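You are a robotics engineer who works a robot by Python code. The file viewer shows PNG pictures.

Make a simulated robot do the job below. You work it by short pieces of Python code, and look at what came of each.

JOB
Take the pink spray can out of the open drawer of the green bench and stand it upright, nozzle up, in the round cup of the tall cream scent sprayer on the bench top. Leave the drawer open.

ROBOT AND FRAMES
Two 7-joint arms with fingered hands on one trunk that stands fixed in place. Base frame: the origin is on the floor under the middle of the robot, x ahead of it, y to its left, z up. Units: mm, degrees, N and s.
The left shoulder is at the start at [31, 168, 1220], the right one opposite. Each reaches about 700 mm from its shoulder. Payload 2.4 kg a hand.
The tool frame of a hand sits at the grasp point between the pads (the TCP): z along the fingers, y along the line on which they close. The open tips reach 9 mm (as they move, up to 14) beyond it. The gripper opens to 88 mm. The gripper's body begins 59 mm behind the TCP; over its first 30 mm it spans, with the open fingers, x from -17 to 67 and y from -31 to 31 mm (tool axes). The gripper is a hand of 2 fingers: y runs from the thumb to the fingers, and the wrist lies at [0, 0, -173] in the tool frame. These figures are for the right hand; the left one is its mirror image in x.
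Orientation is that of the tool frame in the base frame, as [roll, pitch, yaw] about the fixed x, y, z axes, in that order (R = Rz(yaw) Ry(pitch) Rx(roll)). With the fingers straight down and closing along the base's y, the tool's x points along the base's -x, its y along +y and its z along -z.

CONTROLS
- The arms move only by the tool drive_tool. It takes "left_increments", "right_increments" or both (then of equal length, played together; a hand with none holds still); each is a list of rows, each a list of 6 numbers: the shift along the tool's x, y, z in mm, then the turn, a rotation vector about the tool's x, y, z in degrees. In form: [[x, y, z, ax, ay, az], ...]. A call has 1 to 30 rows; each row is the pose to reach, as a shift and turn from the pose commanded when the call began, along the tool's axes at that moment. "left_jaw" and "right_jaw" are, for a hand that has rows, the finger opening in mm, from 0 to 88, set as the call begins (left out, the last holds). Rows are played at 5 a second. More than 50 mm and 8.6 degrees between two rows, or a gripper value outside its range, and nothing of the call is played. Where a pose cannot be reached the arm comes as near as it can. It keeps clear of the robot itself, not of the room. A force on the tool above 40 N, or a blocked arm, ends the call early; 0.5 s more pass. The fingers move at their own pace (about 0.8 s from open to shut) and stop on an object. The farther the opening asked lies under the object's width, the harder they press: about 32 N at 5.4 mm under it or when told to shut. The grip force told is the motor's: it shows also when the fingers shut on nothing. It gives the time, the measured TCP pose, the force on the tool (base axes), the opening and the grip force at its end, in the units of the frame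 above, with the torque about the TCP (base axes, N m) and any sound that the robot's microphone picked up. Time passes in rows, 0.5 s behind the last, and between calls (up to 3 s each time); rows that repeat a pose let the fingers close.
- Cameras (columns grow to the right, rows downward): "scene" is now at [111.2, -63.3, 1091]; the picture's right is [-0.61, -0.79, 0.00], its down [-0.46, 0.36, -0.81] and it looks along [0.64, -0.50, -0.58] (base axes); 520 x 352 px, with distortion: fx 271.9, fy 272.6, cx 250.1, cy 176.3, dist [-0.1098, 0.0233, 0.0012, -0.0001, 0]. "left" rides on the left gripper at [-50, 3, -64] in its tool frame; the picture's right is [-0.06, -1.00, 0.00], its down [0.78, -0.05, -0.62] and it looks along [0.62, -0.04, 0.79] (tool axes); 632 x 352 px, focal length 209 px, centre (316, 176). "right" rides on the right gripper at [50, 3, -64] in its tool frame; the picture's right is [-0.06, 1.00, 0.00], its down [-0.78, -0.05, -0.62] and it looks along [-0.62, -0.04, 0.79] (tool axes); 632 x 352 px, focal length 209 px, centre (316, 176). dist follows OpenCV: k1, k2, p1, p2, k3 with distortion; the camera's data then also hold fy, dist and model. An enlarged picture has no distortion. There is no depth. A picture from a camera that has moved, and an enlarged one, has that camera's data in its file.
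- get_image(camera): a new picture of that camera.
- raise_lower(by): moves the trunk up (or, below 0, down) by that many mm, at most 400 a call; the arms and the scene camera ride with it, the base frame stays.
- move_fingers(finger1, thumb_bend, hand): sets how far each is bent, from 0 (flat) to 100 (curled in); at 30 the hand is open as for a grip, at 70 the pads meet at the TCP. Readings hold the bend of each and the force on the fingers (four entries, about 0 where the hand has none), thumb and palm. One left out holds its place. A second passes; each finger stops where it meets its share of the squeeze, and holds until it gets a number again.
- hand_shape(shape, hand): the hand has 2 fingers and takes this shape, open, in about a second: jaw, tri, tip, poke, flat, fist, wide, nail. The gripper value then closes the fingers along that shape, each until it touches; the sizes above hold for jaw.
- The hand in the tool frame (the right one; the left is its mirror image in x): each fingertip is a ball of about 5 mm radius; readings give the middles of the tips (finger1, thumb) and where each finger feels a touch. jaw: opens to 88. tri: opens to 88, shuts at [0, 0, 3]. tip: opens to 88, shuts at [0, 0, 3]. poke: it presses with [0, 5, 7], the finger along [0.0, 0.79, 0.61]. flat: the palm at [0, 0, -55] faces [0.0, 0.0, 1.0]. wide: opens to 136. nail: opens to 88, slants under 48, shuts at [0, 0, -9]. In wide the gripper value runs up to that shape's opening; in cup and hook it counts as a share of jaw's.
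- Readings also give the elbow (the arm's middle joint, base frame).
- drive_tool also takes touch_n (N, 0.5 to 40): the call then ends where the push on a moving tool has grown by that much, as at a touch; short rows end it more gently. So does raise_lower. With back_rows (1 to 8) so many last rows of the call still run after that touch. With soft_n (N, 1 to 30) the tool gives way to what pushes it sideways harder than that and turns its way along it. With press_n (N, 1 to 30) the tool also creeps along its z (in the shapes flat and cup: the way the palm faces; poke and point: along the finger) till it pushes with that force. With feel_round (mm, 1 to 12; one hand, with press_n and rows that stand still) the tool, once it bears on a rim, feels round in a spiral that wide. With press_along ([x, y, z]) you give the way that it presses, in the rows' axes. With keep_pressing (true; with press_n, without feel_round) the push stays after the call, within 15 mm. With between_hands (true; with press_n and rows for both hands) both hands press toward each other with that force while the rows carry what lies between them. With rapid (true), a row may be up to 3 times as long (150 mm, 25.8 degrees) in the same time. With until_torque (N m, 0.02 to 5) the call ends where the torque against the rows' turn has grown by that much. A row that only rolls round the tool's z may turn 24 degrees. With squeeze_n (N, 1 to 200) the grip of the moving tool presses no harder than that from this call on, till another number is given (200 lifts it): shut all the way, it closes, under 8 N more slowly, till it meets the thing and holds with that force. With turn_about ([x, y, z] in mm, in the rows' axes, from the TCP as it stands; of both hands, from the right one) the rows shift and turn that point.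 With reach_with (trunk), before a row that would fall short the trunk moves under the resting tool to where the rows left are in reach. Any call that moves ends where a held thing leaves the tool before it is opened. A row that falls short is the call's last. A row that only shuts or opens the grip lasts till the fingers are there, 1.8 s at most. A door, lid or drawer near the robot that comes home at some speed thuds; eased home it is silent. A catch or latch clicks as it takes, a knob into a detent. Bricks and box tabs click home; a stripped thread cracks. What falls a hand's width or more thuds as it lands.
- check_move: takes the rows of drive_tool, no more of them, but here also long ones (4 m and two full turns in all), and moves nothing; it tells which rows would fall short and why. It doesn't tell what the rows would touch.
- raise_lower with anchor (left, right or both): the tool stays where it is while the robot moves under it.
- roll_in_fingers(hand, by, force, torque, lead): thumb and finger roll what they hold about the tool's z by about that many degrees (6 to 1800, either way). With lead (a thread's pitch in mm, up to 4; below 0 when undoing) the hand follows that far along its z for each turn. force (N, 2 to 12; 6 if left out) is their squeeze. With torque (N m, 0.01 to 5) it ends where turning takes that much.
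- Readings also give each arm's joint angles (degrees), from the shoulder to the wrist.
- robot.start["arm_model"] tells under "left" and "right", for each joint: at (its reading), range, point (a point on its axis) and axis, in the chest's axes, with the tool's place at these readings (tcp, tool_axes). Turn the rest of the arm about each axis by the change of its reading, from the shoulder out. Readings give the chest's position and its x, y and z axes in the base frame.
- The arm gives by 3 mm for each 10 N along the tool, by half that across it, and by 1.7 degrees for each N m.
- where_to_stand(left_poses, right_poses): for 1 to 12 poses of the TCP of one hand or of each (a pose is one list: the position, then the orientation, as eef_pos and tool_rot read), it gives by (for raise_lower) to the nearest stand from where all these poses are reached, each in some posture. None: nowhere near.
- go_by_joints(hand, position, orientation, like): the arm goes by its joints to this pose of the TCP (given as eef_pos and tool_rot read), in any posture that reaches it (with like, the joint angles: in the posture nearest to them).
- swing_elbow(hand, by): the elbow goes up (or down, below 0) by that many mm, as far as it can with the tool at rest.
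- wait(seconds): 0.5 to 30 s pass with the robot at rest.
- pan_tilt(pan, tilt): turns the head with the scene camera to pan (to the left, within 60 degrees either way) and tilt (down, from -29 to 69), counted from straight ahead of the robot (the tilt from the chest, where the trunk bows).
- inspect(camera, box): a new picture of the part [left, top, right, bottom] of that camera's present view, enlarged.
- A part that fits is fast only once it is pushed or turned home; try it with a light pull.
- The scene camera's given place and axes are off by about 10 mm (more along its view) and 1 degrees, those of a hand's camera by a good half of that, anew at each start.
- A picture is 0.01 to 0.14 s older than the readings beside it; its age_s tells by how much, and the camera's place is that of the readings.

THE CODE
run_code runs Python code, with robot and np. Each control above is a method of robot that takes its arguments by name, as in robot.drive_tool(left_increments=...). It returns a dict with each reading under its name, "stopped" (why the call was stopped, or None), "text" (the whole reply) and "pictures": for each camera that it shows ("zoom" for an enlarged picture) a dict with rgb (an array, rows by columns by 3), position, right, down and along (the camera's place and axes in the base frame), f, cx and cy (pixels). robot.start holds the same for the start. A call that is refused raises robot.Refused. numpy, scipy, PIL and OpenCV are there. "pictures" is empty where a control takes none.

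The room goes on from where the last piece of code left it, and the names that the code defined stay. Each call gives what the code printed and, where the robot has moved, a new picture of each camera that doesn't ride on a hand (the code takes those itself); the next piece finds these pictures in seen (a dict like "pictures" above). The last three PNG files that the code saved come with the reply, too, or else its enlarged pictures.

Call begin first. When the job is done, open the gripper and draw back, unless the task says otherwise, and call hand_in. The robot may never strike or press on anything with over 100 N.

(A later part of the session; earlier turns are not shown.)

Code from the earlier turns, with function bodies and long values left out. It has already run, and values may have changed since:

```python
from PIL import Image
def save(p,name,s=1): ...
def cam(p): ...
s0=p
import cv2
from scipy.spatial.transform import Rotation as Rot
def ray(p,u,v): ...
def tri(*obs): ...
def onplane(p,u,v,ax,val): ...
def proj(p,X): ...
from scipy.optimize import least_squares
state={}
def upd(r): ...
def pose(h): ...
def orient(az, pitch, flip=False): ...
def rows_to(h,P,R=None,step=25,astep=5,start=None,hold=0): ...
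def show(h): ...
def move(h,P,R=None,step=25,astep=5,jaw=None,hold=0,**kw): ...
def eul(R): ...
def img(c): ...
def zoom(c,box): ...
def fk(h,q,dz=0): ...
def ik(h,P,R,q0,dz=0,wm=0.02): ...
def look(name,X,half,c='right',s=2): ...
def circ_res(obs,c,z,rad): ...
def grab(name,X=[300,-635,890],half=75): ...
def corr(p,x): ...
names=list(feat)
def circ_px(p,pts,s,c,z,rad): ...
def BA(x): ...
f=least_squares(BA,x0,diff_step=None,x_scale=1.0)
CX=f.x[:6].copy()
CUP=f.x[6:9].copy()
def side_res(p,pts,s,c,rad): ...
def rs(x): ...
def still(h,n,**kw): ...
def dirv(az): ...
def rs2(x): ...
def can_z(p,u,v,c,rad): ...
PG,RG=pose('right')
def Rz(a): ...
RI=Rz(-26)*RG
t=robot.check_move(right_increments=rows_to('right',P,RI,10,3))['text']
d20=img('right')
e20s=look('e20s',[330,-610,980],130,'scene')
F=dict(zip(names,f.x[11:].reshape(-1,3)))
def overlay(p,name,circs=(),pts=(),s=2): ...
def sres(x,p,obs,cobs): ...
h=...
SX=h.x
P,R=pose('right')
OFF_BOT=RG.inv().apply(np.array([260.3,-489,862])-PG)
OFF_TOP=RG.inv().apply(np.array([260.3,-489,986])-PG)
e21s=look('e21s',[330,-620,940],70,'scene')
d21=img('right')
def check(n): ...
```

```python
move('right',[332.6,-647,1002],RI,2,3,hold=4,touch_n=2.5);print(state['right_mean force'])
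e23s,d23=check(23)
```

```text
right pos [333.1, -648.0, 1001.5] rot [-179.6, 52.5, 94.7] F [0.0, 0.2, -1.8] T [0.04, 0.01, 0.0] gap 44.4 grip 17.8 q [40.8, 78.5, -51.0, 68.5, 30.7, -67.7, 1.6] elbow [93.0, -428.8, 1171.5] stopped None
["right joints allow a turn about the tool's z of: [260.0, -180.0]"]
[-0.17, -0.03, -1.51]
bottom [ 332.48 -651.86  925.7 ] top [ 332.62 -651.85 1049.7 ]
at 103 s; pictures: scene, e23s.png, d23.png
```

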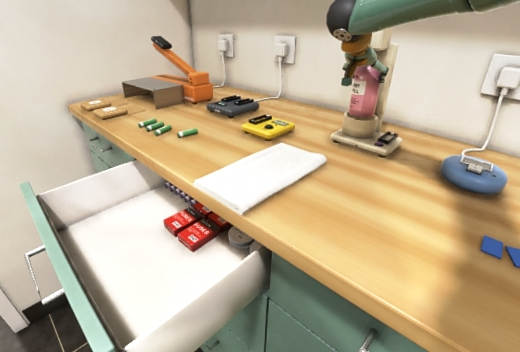

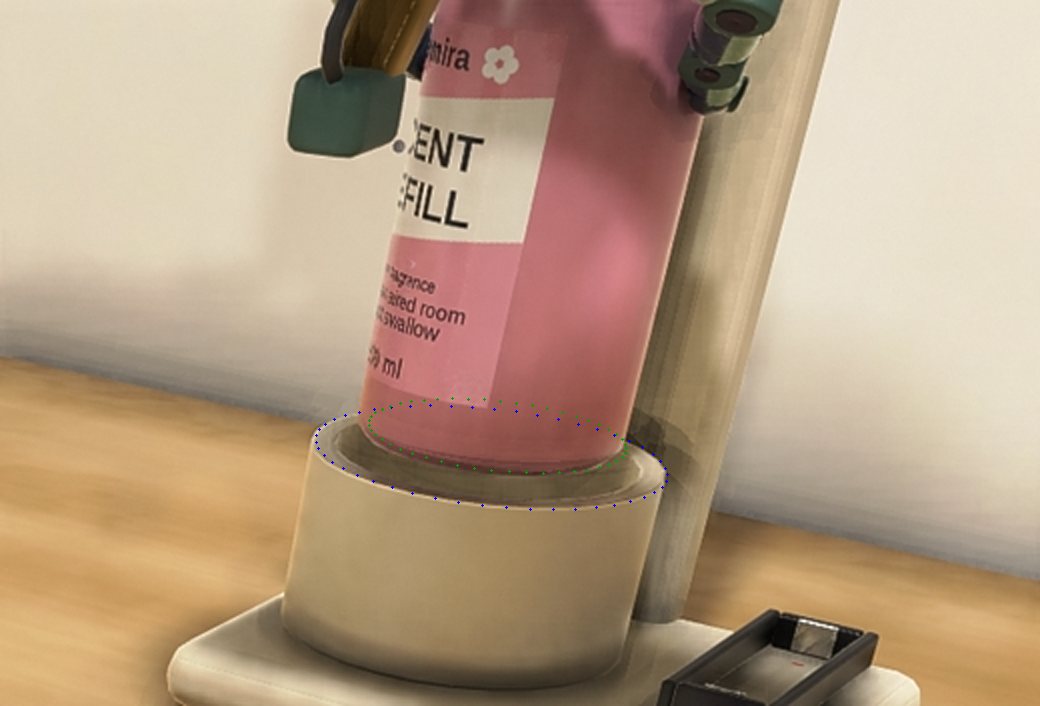

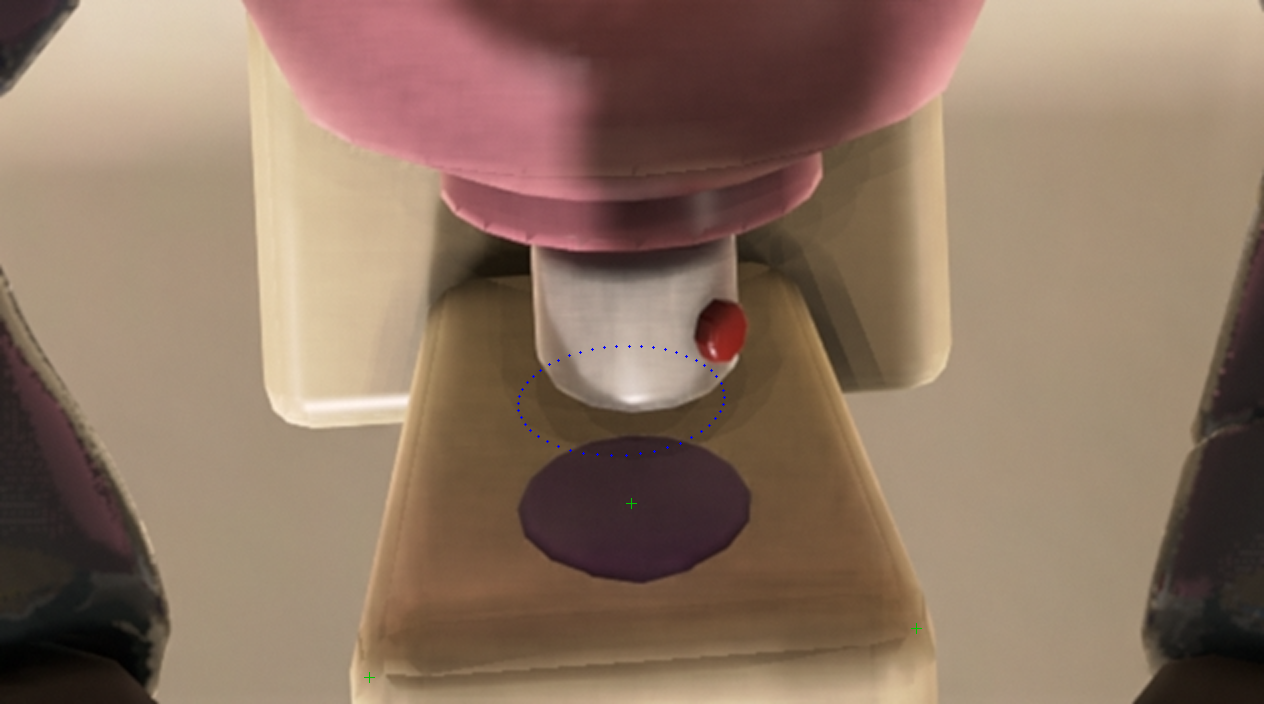

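```python
move('right',[332.8,-647,982],RI,1.5,3,hold=4,touch_n=2.5);print(state.get('right_mean force'))
if state['stopped'] is None:
    move('right',[332.8,-647,953],RI,1.2,3,touch_n=2.2)
    still('right',4)
e24s,d24=check(24)
```

```text
right pos [332.6, -646.2, 981.3] rot [-179.6, 52.5, 94.7] F [-0.2, 0.2, -1.4] T [-0.02, -0.05, -0.03] gap 44.4 grip 17.9 q [39.3, 76.7, -51.6, 66.5, 29.4, -65.8, 3.5] elbow [96.4, -424.9, 1162.8] stopped None
["right joints allow a turn about the tool's z of: [260.0, -180.0]"]
[-0.17, 0.07, -1.72]
right pos [333.0, -646.6, 958.0] rot [179.9, 52.9, 94.2] F [-0.2, 0.2, -1.5] T [-0.02, -0.02, 0.0] gap 44.4 grip 18.3 q [37.9, 73.7, -52.1, 62.7, 27.3, -63.1, 5.5] elbow [101.3, -423.1, 1151.7] stopped stopped in row 21 (right hand): the force on the tool changed by as much as was asked; the commanded pose now lies on the row's line, as far along as the tool got
["right joints allow a turn about the tool's z of: [250.0, -180.0]", "stopped in row 21 (right hand): the force on the tool changed by as much as was asked; the commanded pose now lies on the row's line, as far along as the tool got"]
right pos [333.0, -646.6, 958.0] rot [179.9, 52.9, 94.2] F [0.3, -0.2, -1.9] T [-0.04, -0.01, -0.03] gap 44.4 grip 17.9 q [37.9, 73.7, -52.1, 62.7, 27.3, -63.1, 5.5] elbow [101.3, -423.1, 1151.7] stopped None
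[17.4, 0.0, 0.0, 0.0, 17.3, 0.0] [[0.3, 26.8, 2.4], [-0.3, -29.6, 3.1]] [0.04, 0.31, -1.21]
bottom [ 332.82 -650.95  882.23] top [ 332.23 -650.13 1006.22]
at 113 s; pictures: scene, e24s.png, d24.png
```

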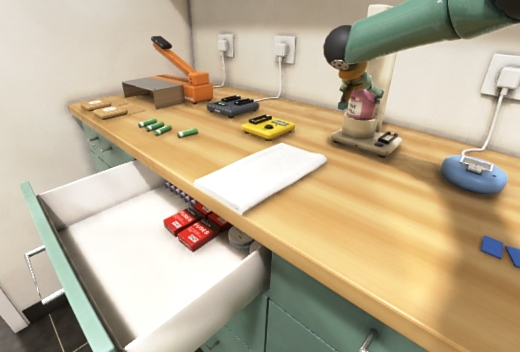

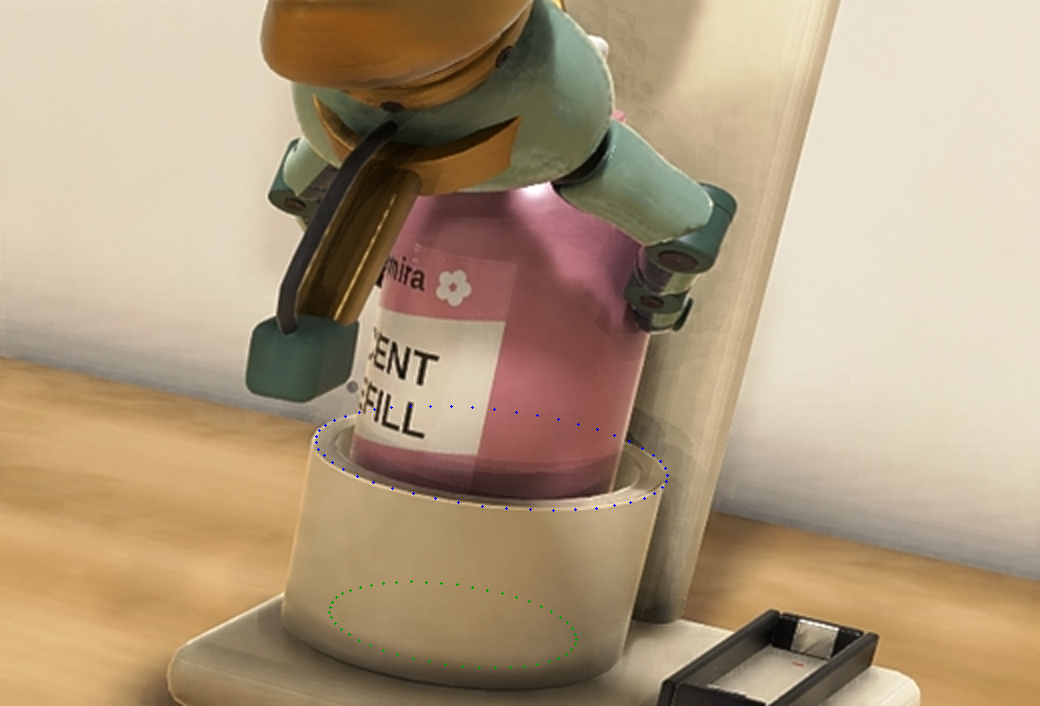

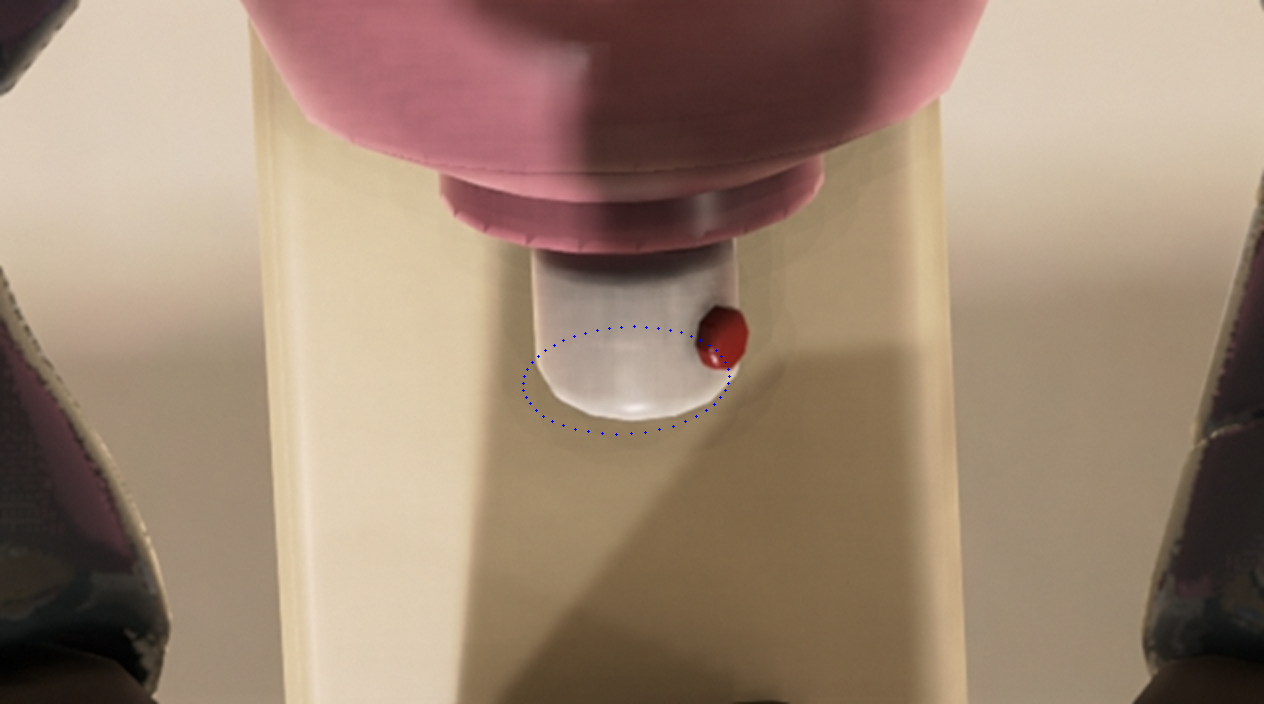

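```python
for i in range(3):
    P,R=pose('right');d=R.inv().apply([0,0,-0.6])
    upd(robot.drive_tool(right_increments=[[*map(float,d),0,0,0]]*5));show('right');print(state['right_mean force'])
    if state['right_mean force'][2]>-0.4:break
if state['right_mean force'][2]>-0.8:
    still('right',3,right_jaw=60)
    still('right',3,right_jaw=84)
    P,R=pose('right')
    move('right',[P[0]-4,P[1]+60,P[2]+6],R,5,3,touch_n=4)
    if state['stopped'] is None: move('right',[325,-530,990],orient(-84,42),10,3,hold=2)
d25=img('right');save(d25,'d25.png',2)
e25s=look('e25s',[330,-645,975],130,'scene')
```

```text
right pos [333.4, -646.8, 957.8] rot [-180.0, 52.9, 94.2] F [0.0, 0.6, -0.6] T [-0.01, 0.01, 0.01] gap 44.4 grip 17.4 q [38.1, 73.4, -52.1, 62.2, 27.1, -63.0, 5.3] elbow [100.3, -421.6, 1152.5] stopped None
[-0.15, 0.48, -0.13]
right pos [333.7, -646.8, 957.5] rot [179.9, 52.9, 94.2] F [0.5, -0.2, 0.4] T [0.01, 0.0, 0.01] gap 60.8 grip 0.1 q [38.0, 73.5, -52.1, 62.2, 27.2, -62.7, 5.4] elbow [100.7, -420.4, 1152.1] stopped None
[0.0, 0.0, 0.1, 0.0, 0.0, 0.1] [[0.1, 35.7, 2.8], [0.2, -35.8, 3.7]] [-0.14, 0.16, 0.11]
right pos [333.7, -646.8, 957.5] rot [179.9, 52.9, 94.2] F [0.5, -0.9, 0.3] T [0.01, 0.03, 0.02] gap 83.1 grip 0.1 q [38.0, 73.5, -52.1, 62.2, 27.2, -62.8, 5.4] elbow [100.1, -421.4, 1150.4] stopped None
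[0.1, 0.0, 0.0, 0.0, 0.0, 0.0] [[0.1, 48.2, 3.3], [0.1, -48.4, 2.2]] [-0.07, 0.04, -0.03]
right pos [331.0, -587.6, 964.7] rot [179.9, 52.9, 94.1] F [0.1, -1.0, -0.2] T [0.0, 0.02, -0.01] gap 83.2 grip 0.1 q [33.8, 78.6, -52.4, 82.7, 26.8, -75.4, 16.3] elbow [84.0, -429.4, 1164.9] stopped None
["right joints allow a turn about the tool's z of: [360.0, -190.0]"]
right pos [323.9, -530.1, 988.5] rot [-179.9, 47.9, 96.1] F [-0.2, -0.9, 0.5] T [-0.03, 0.0, 0.01] gap 83.2 grip 0.0 q [33.8, 83.7, -50.4, 99.2, 33.8, -84.3, 19.0] elbow [73.3, -432.6, 1186.3] stopped None
["right joints allow a turn about the tool's z of: [360.0, -190.0]"]
at 122 s; pictures: scene, d25.png, e25s.png
```

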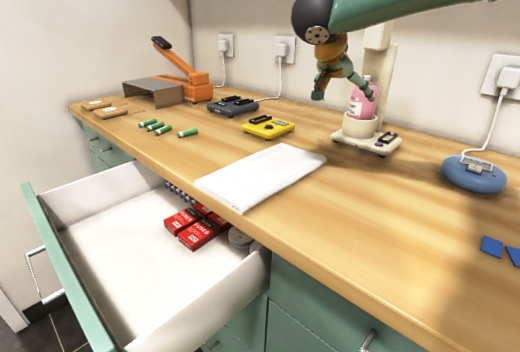

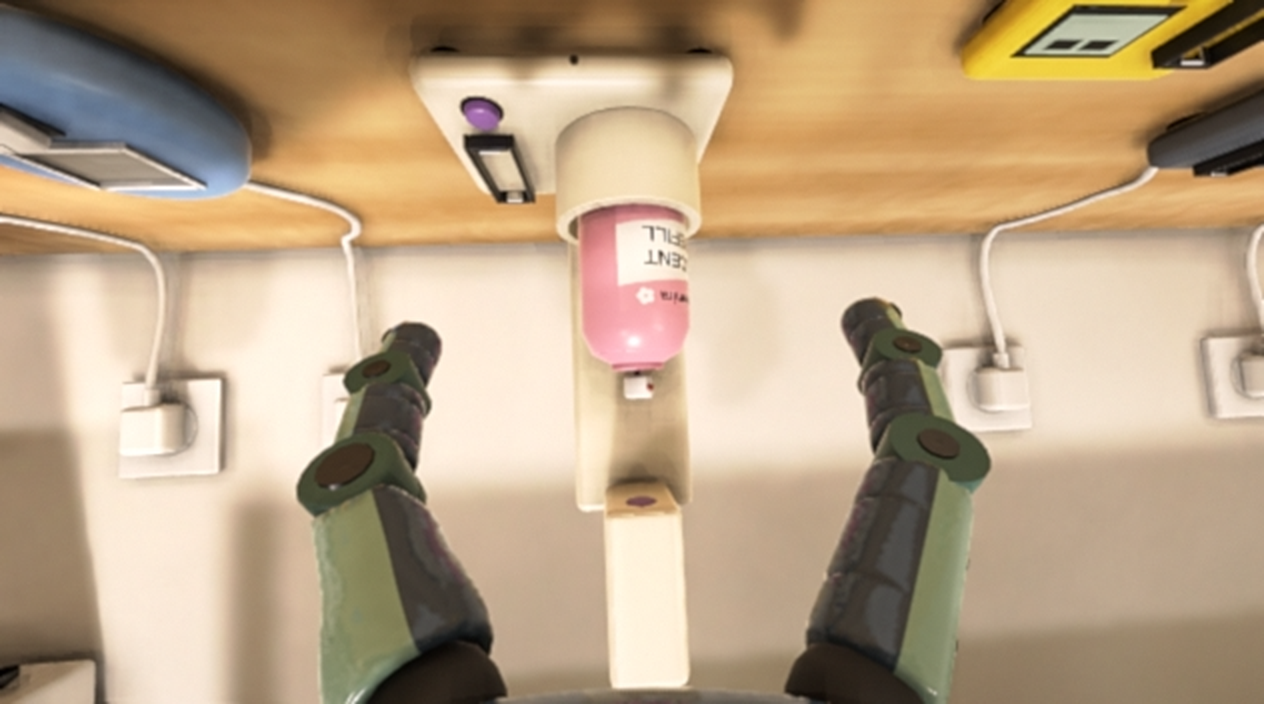

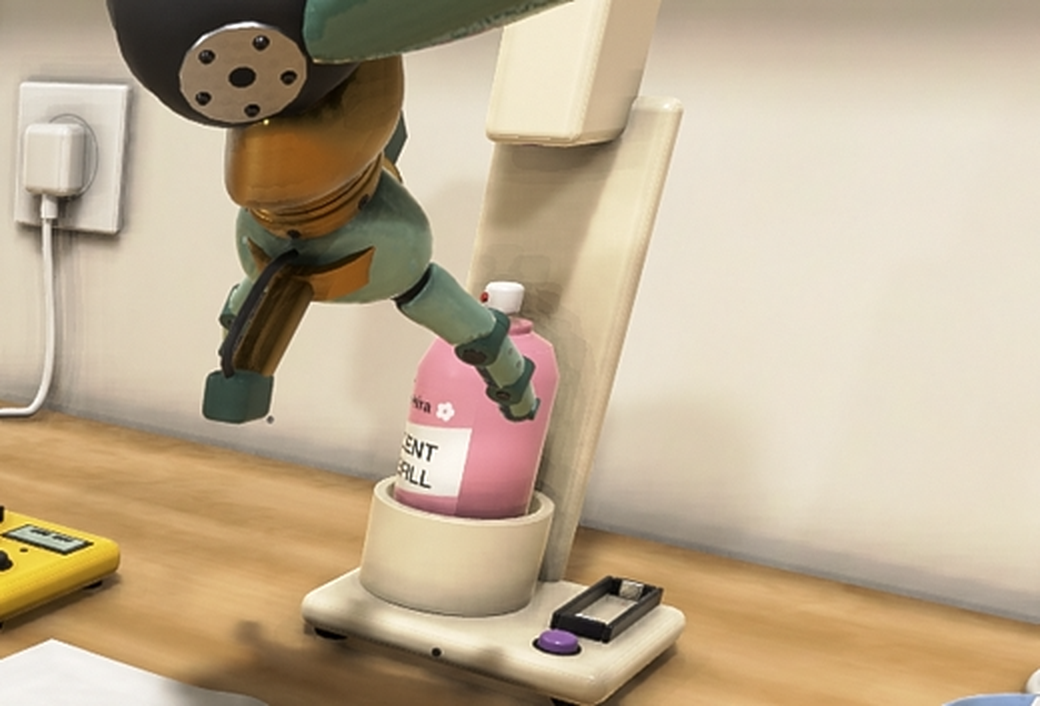

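```python
for P,R in [([330,-380,1060],orient(-20,80)),([300,-300,1140],orient(0,90))]:
    t=robot.check_move(right_increments=rows_to('right',P,R,20,5))['text']; print(t)
    if 'every row' not in t: break
    move('right',P,R,20,5,jaw=88)
upd(robot.pan_tilt(pan=-37.9,tilt=35.2)); upd(robot.wait(seconds=2))
sf=img('scene')
Image.fromarray(np.hstack([s0['rgb'],sf['rgb']])).resize((1560,528),Image.LANCZOS).save('cmp.png')
ef=look('ef',[330,-645,965],120,'scene')
er=look('er',[330,-645,950],110,'right')
```

```text
every row is in reach
right fingertips at the last pose, as now bent (base frame): [[347.0, -334.0, 1058.0], [314.0, -424.0, 1058.0]]
right pos [328.8, -380.8, 1061.2] rot [179.9, 10.1, 159.9] F [-0.8, -0.2, 0.0] T [0.01, -0.01, -0.01] gap 86.5 grip 0.0 q [42.7, 90.6, -37.9, 112.8, 84.5, -84.3, -47.3] elbow [55.9, -439.2, 1221.9] stopped None
["right joints allow a turn about the tool's z of: [220.0, -120.0]"]
every row is in reach
right fingertips at the last pose, as now bent (base frame): [[301.0, -249.0, 1137.0], [301.0, -348.0, 1137.0]]
right pos [299.9, -300.8, 1138.3] rot [180.0, -0.4, 179.9] F [0.1, 0.8, -0.2] T [-0.01, 0.01, -0.03] gap 86.5 grip 0.0 q [68.0, 77.3, -40.2, 119.2, 98.3, -115.0, -48.5] elbow [108.7, -425.7, 1203.2] stopped None
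["right joints allow a turn about the tool's z of: [220.0, -120.0]"]
at 130 s; pictures: scene, cmp.png, ef.png, er.png
```

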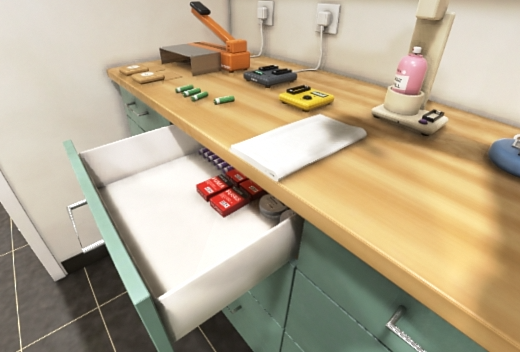

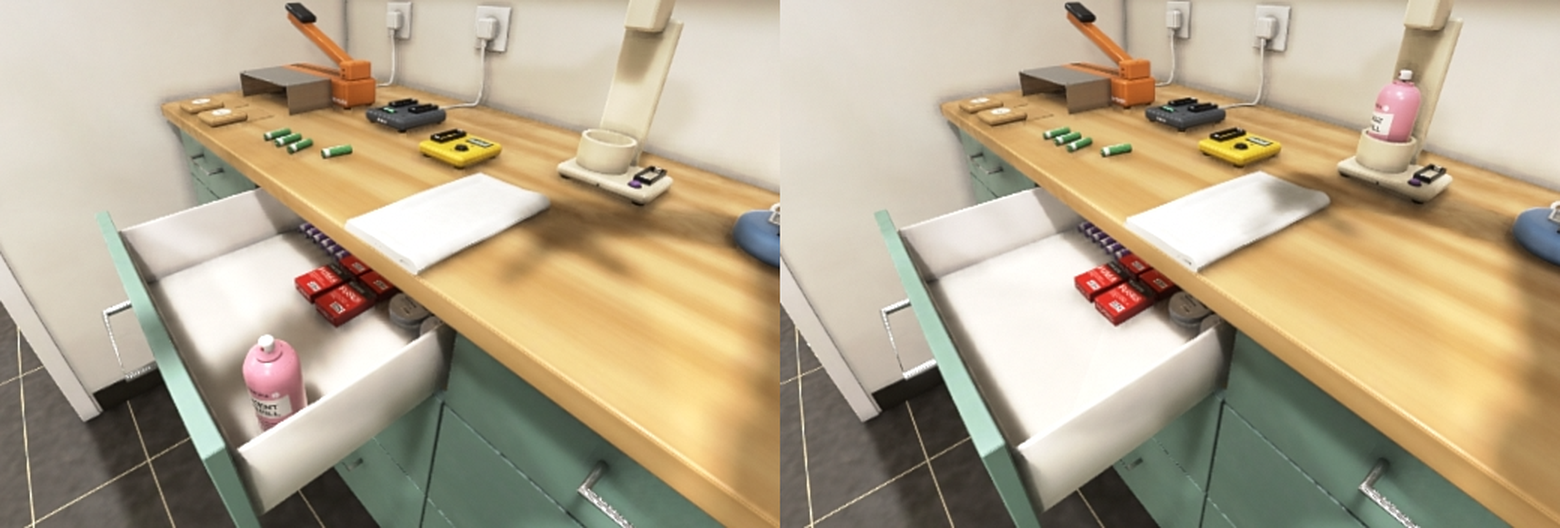

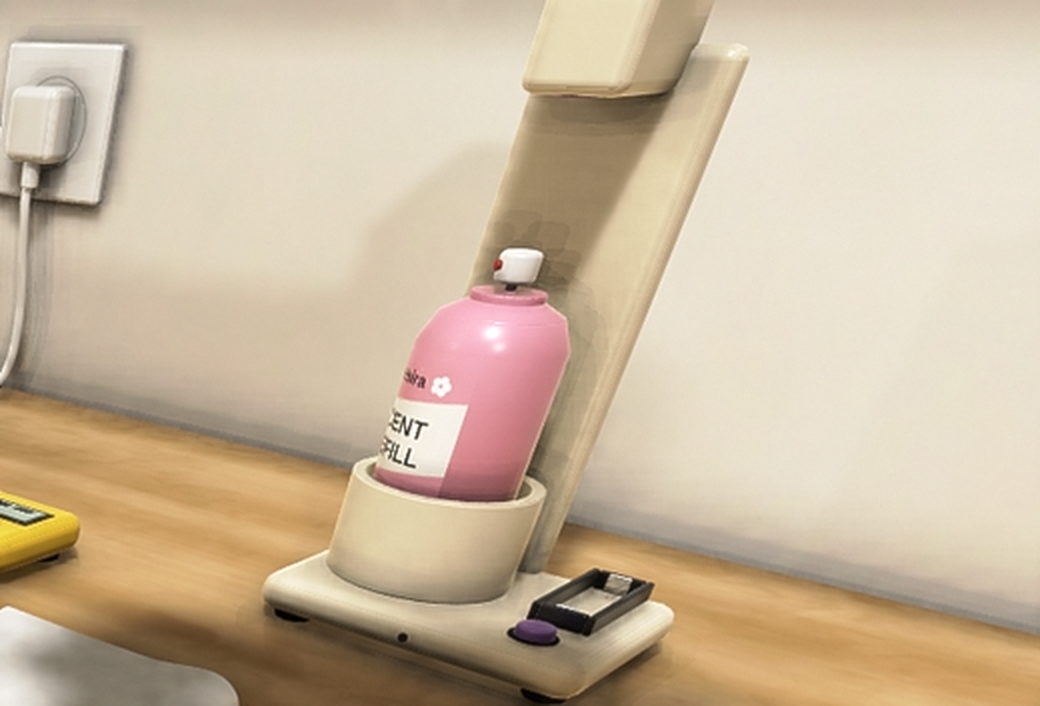

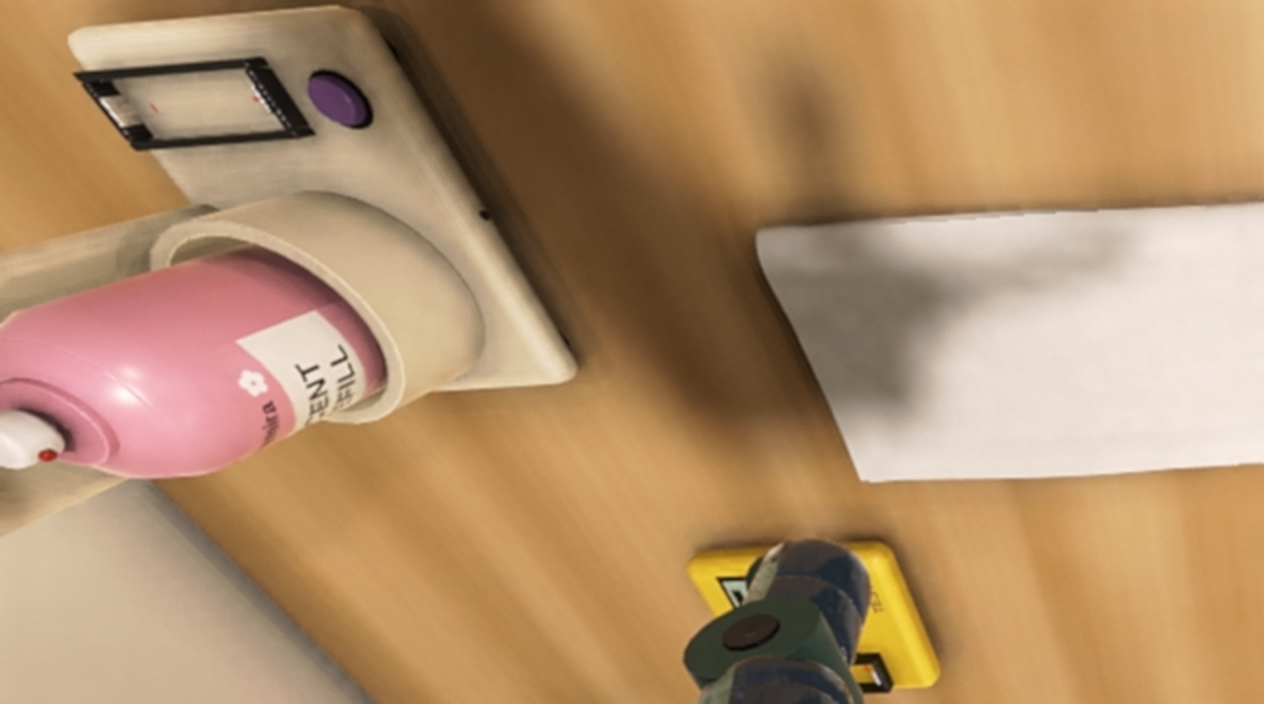

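Request:
hand_in()

```text
Handed in.
```

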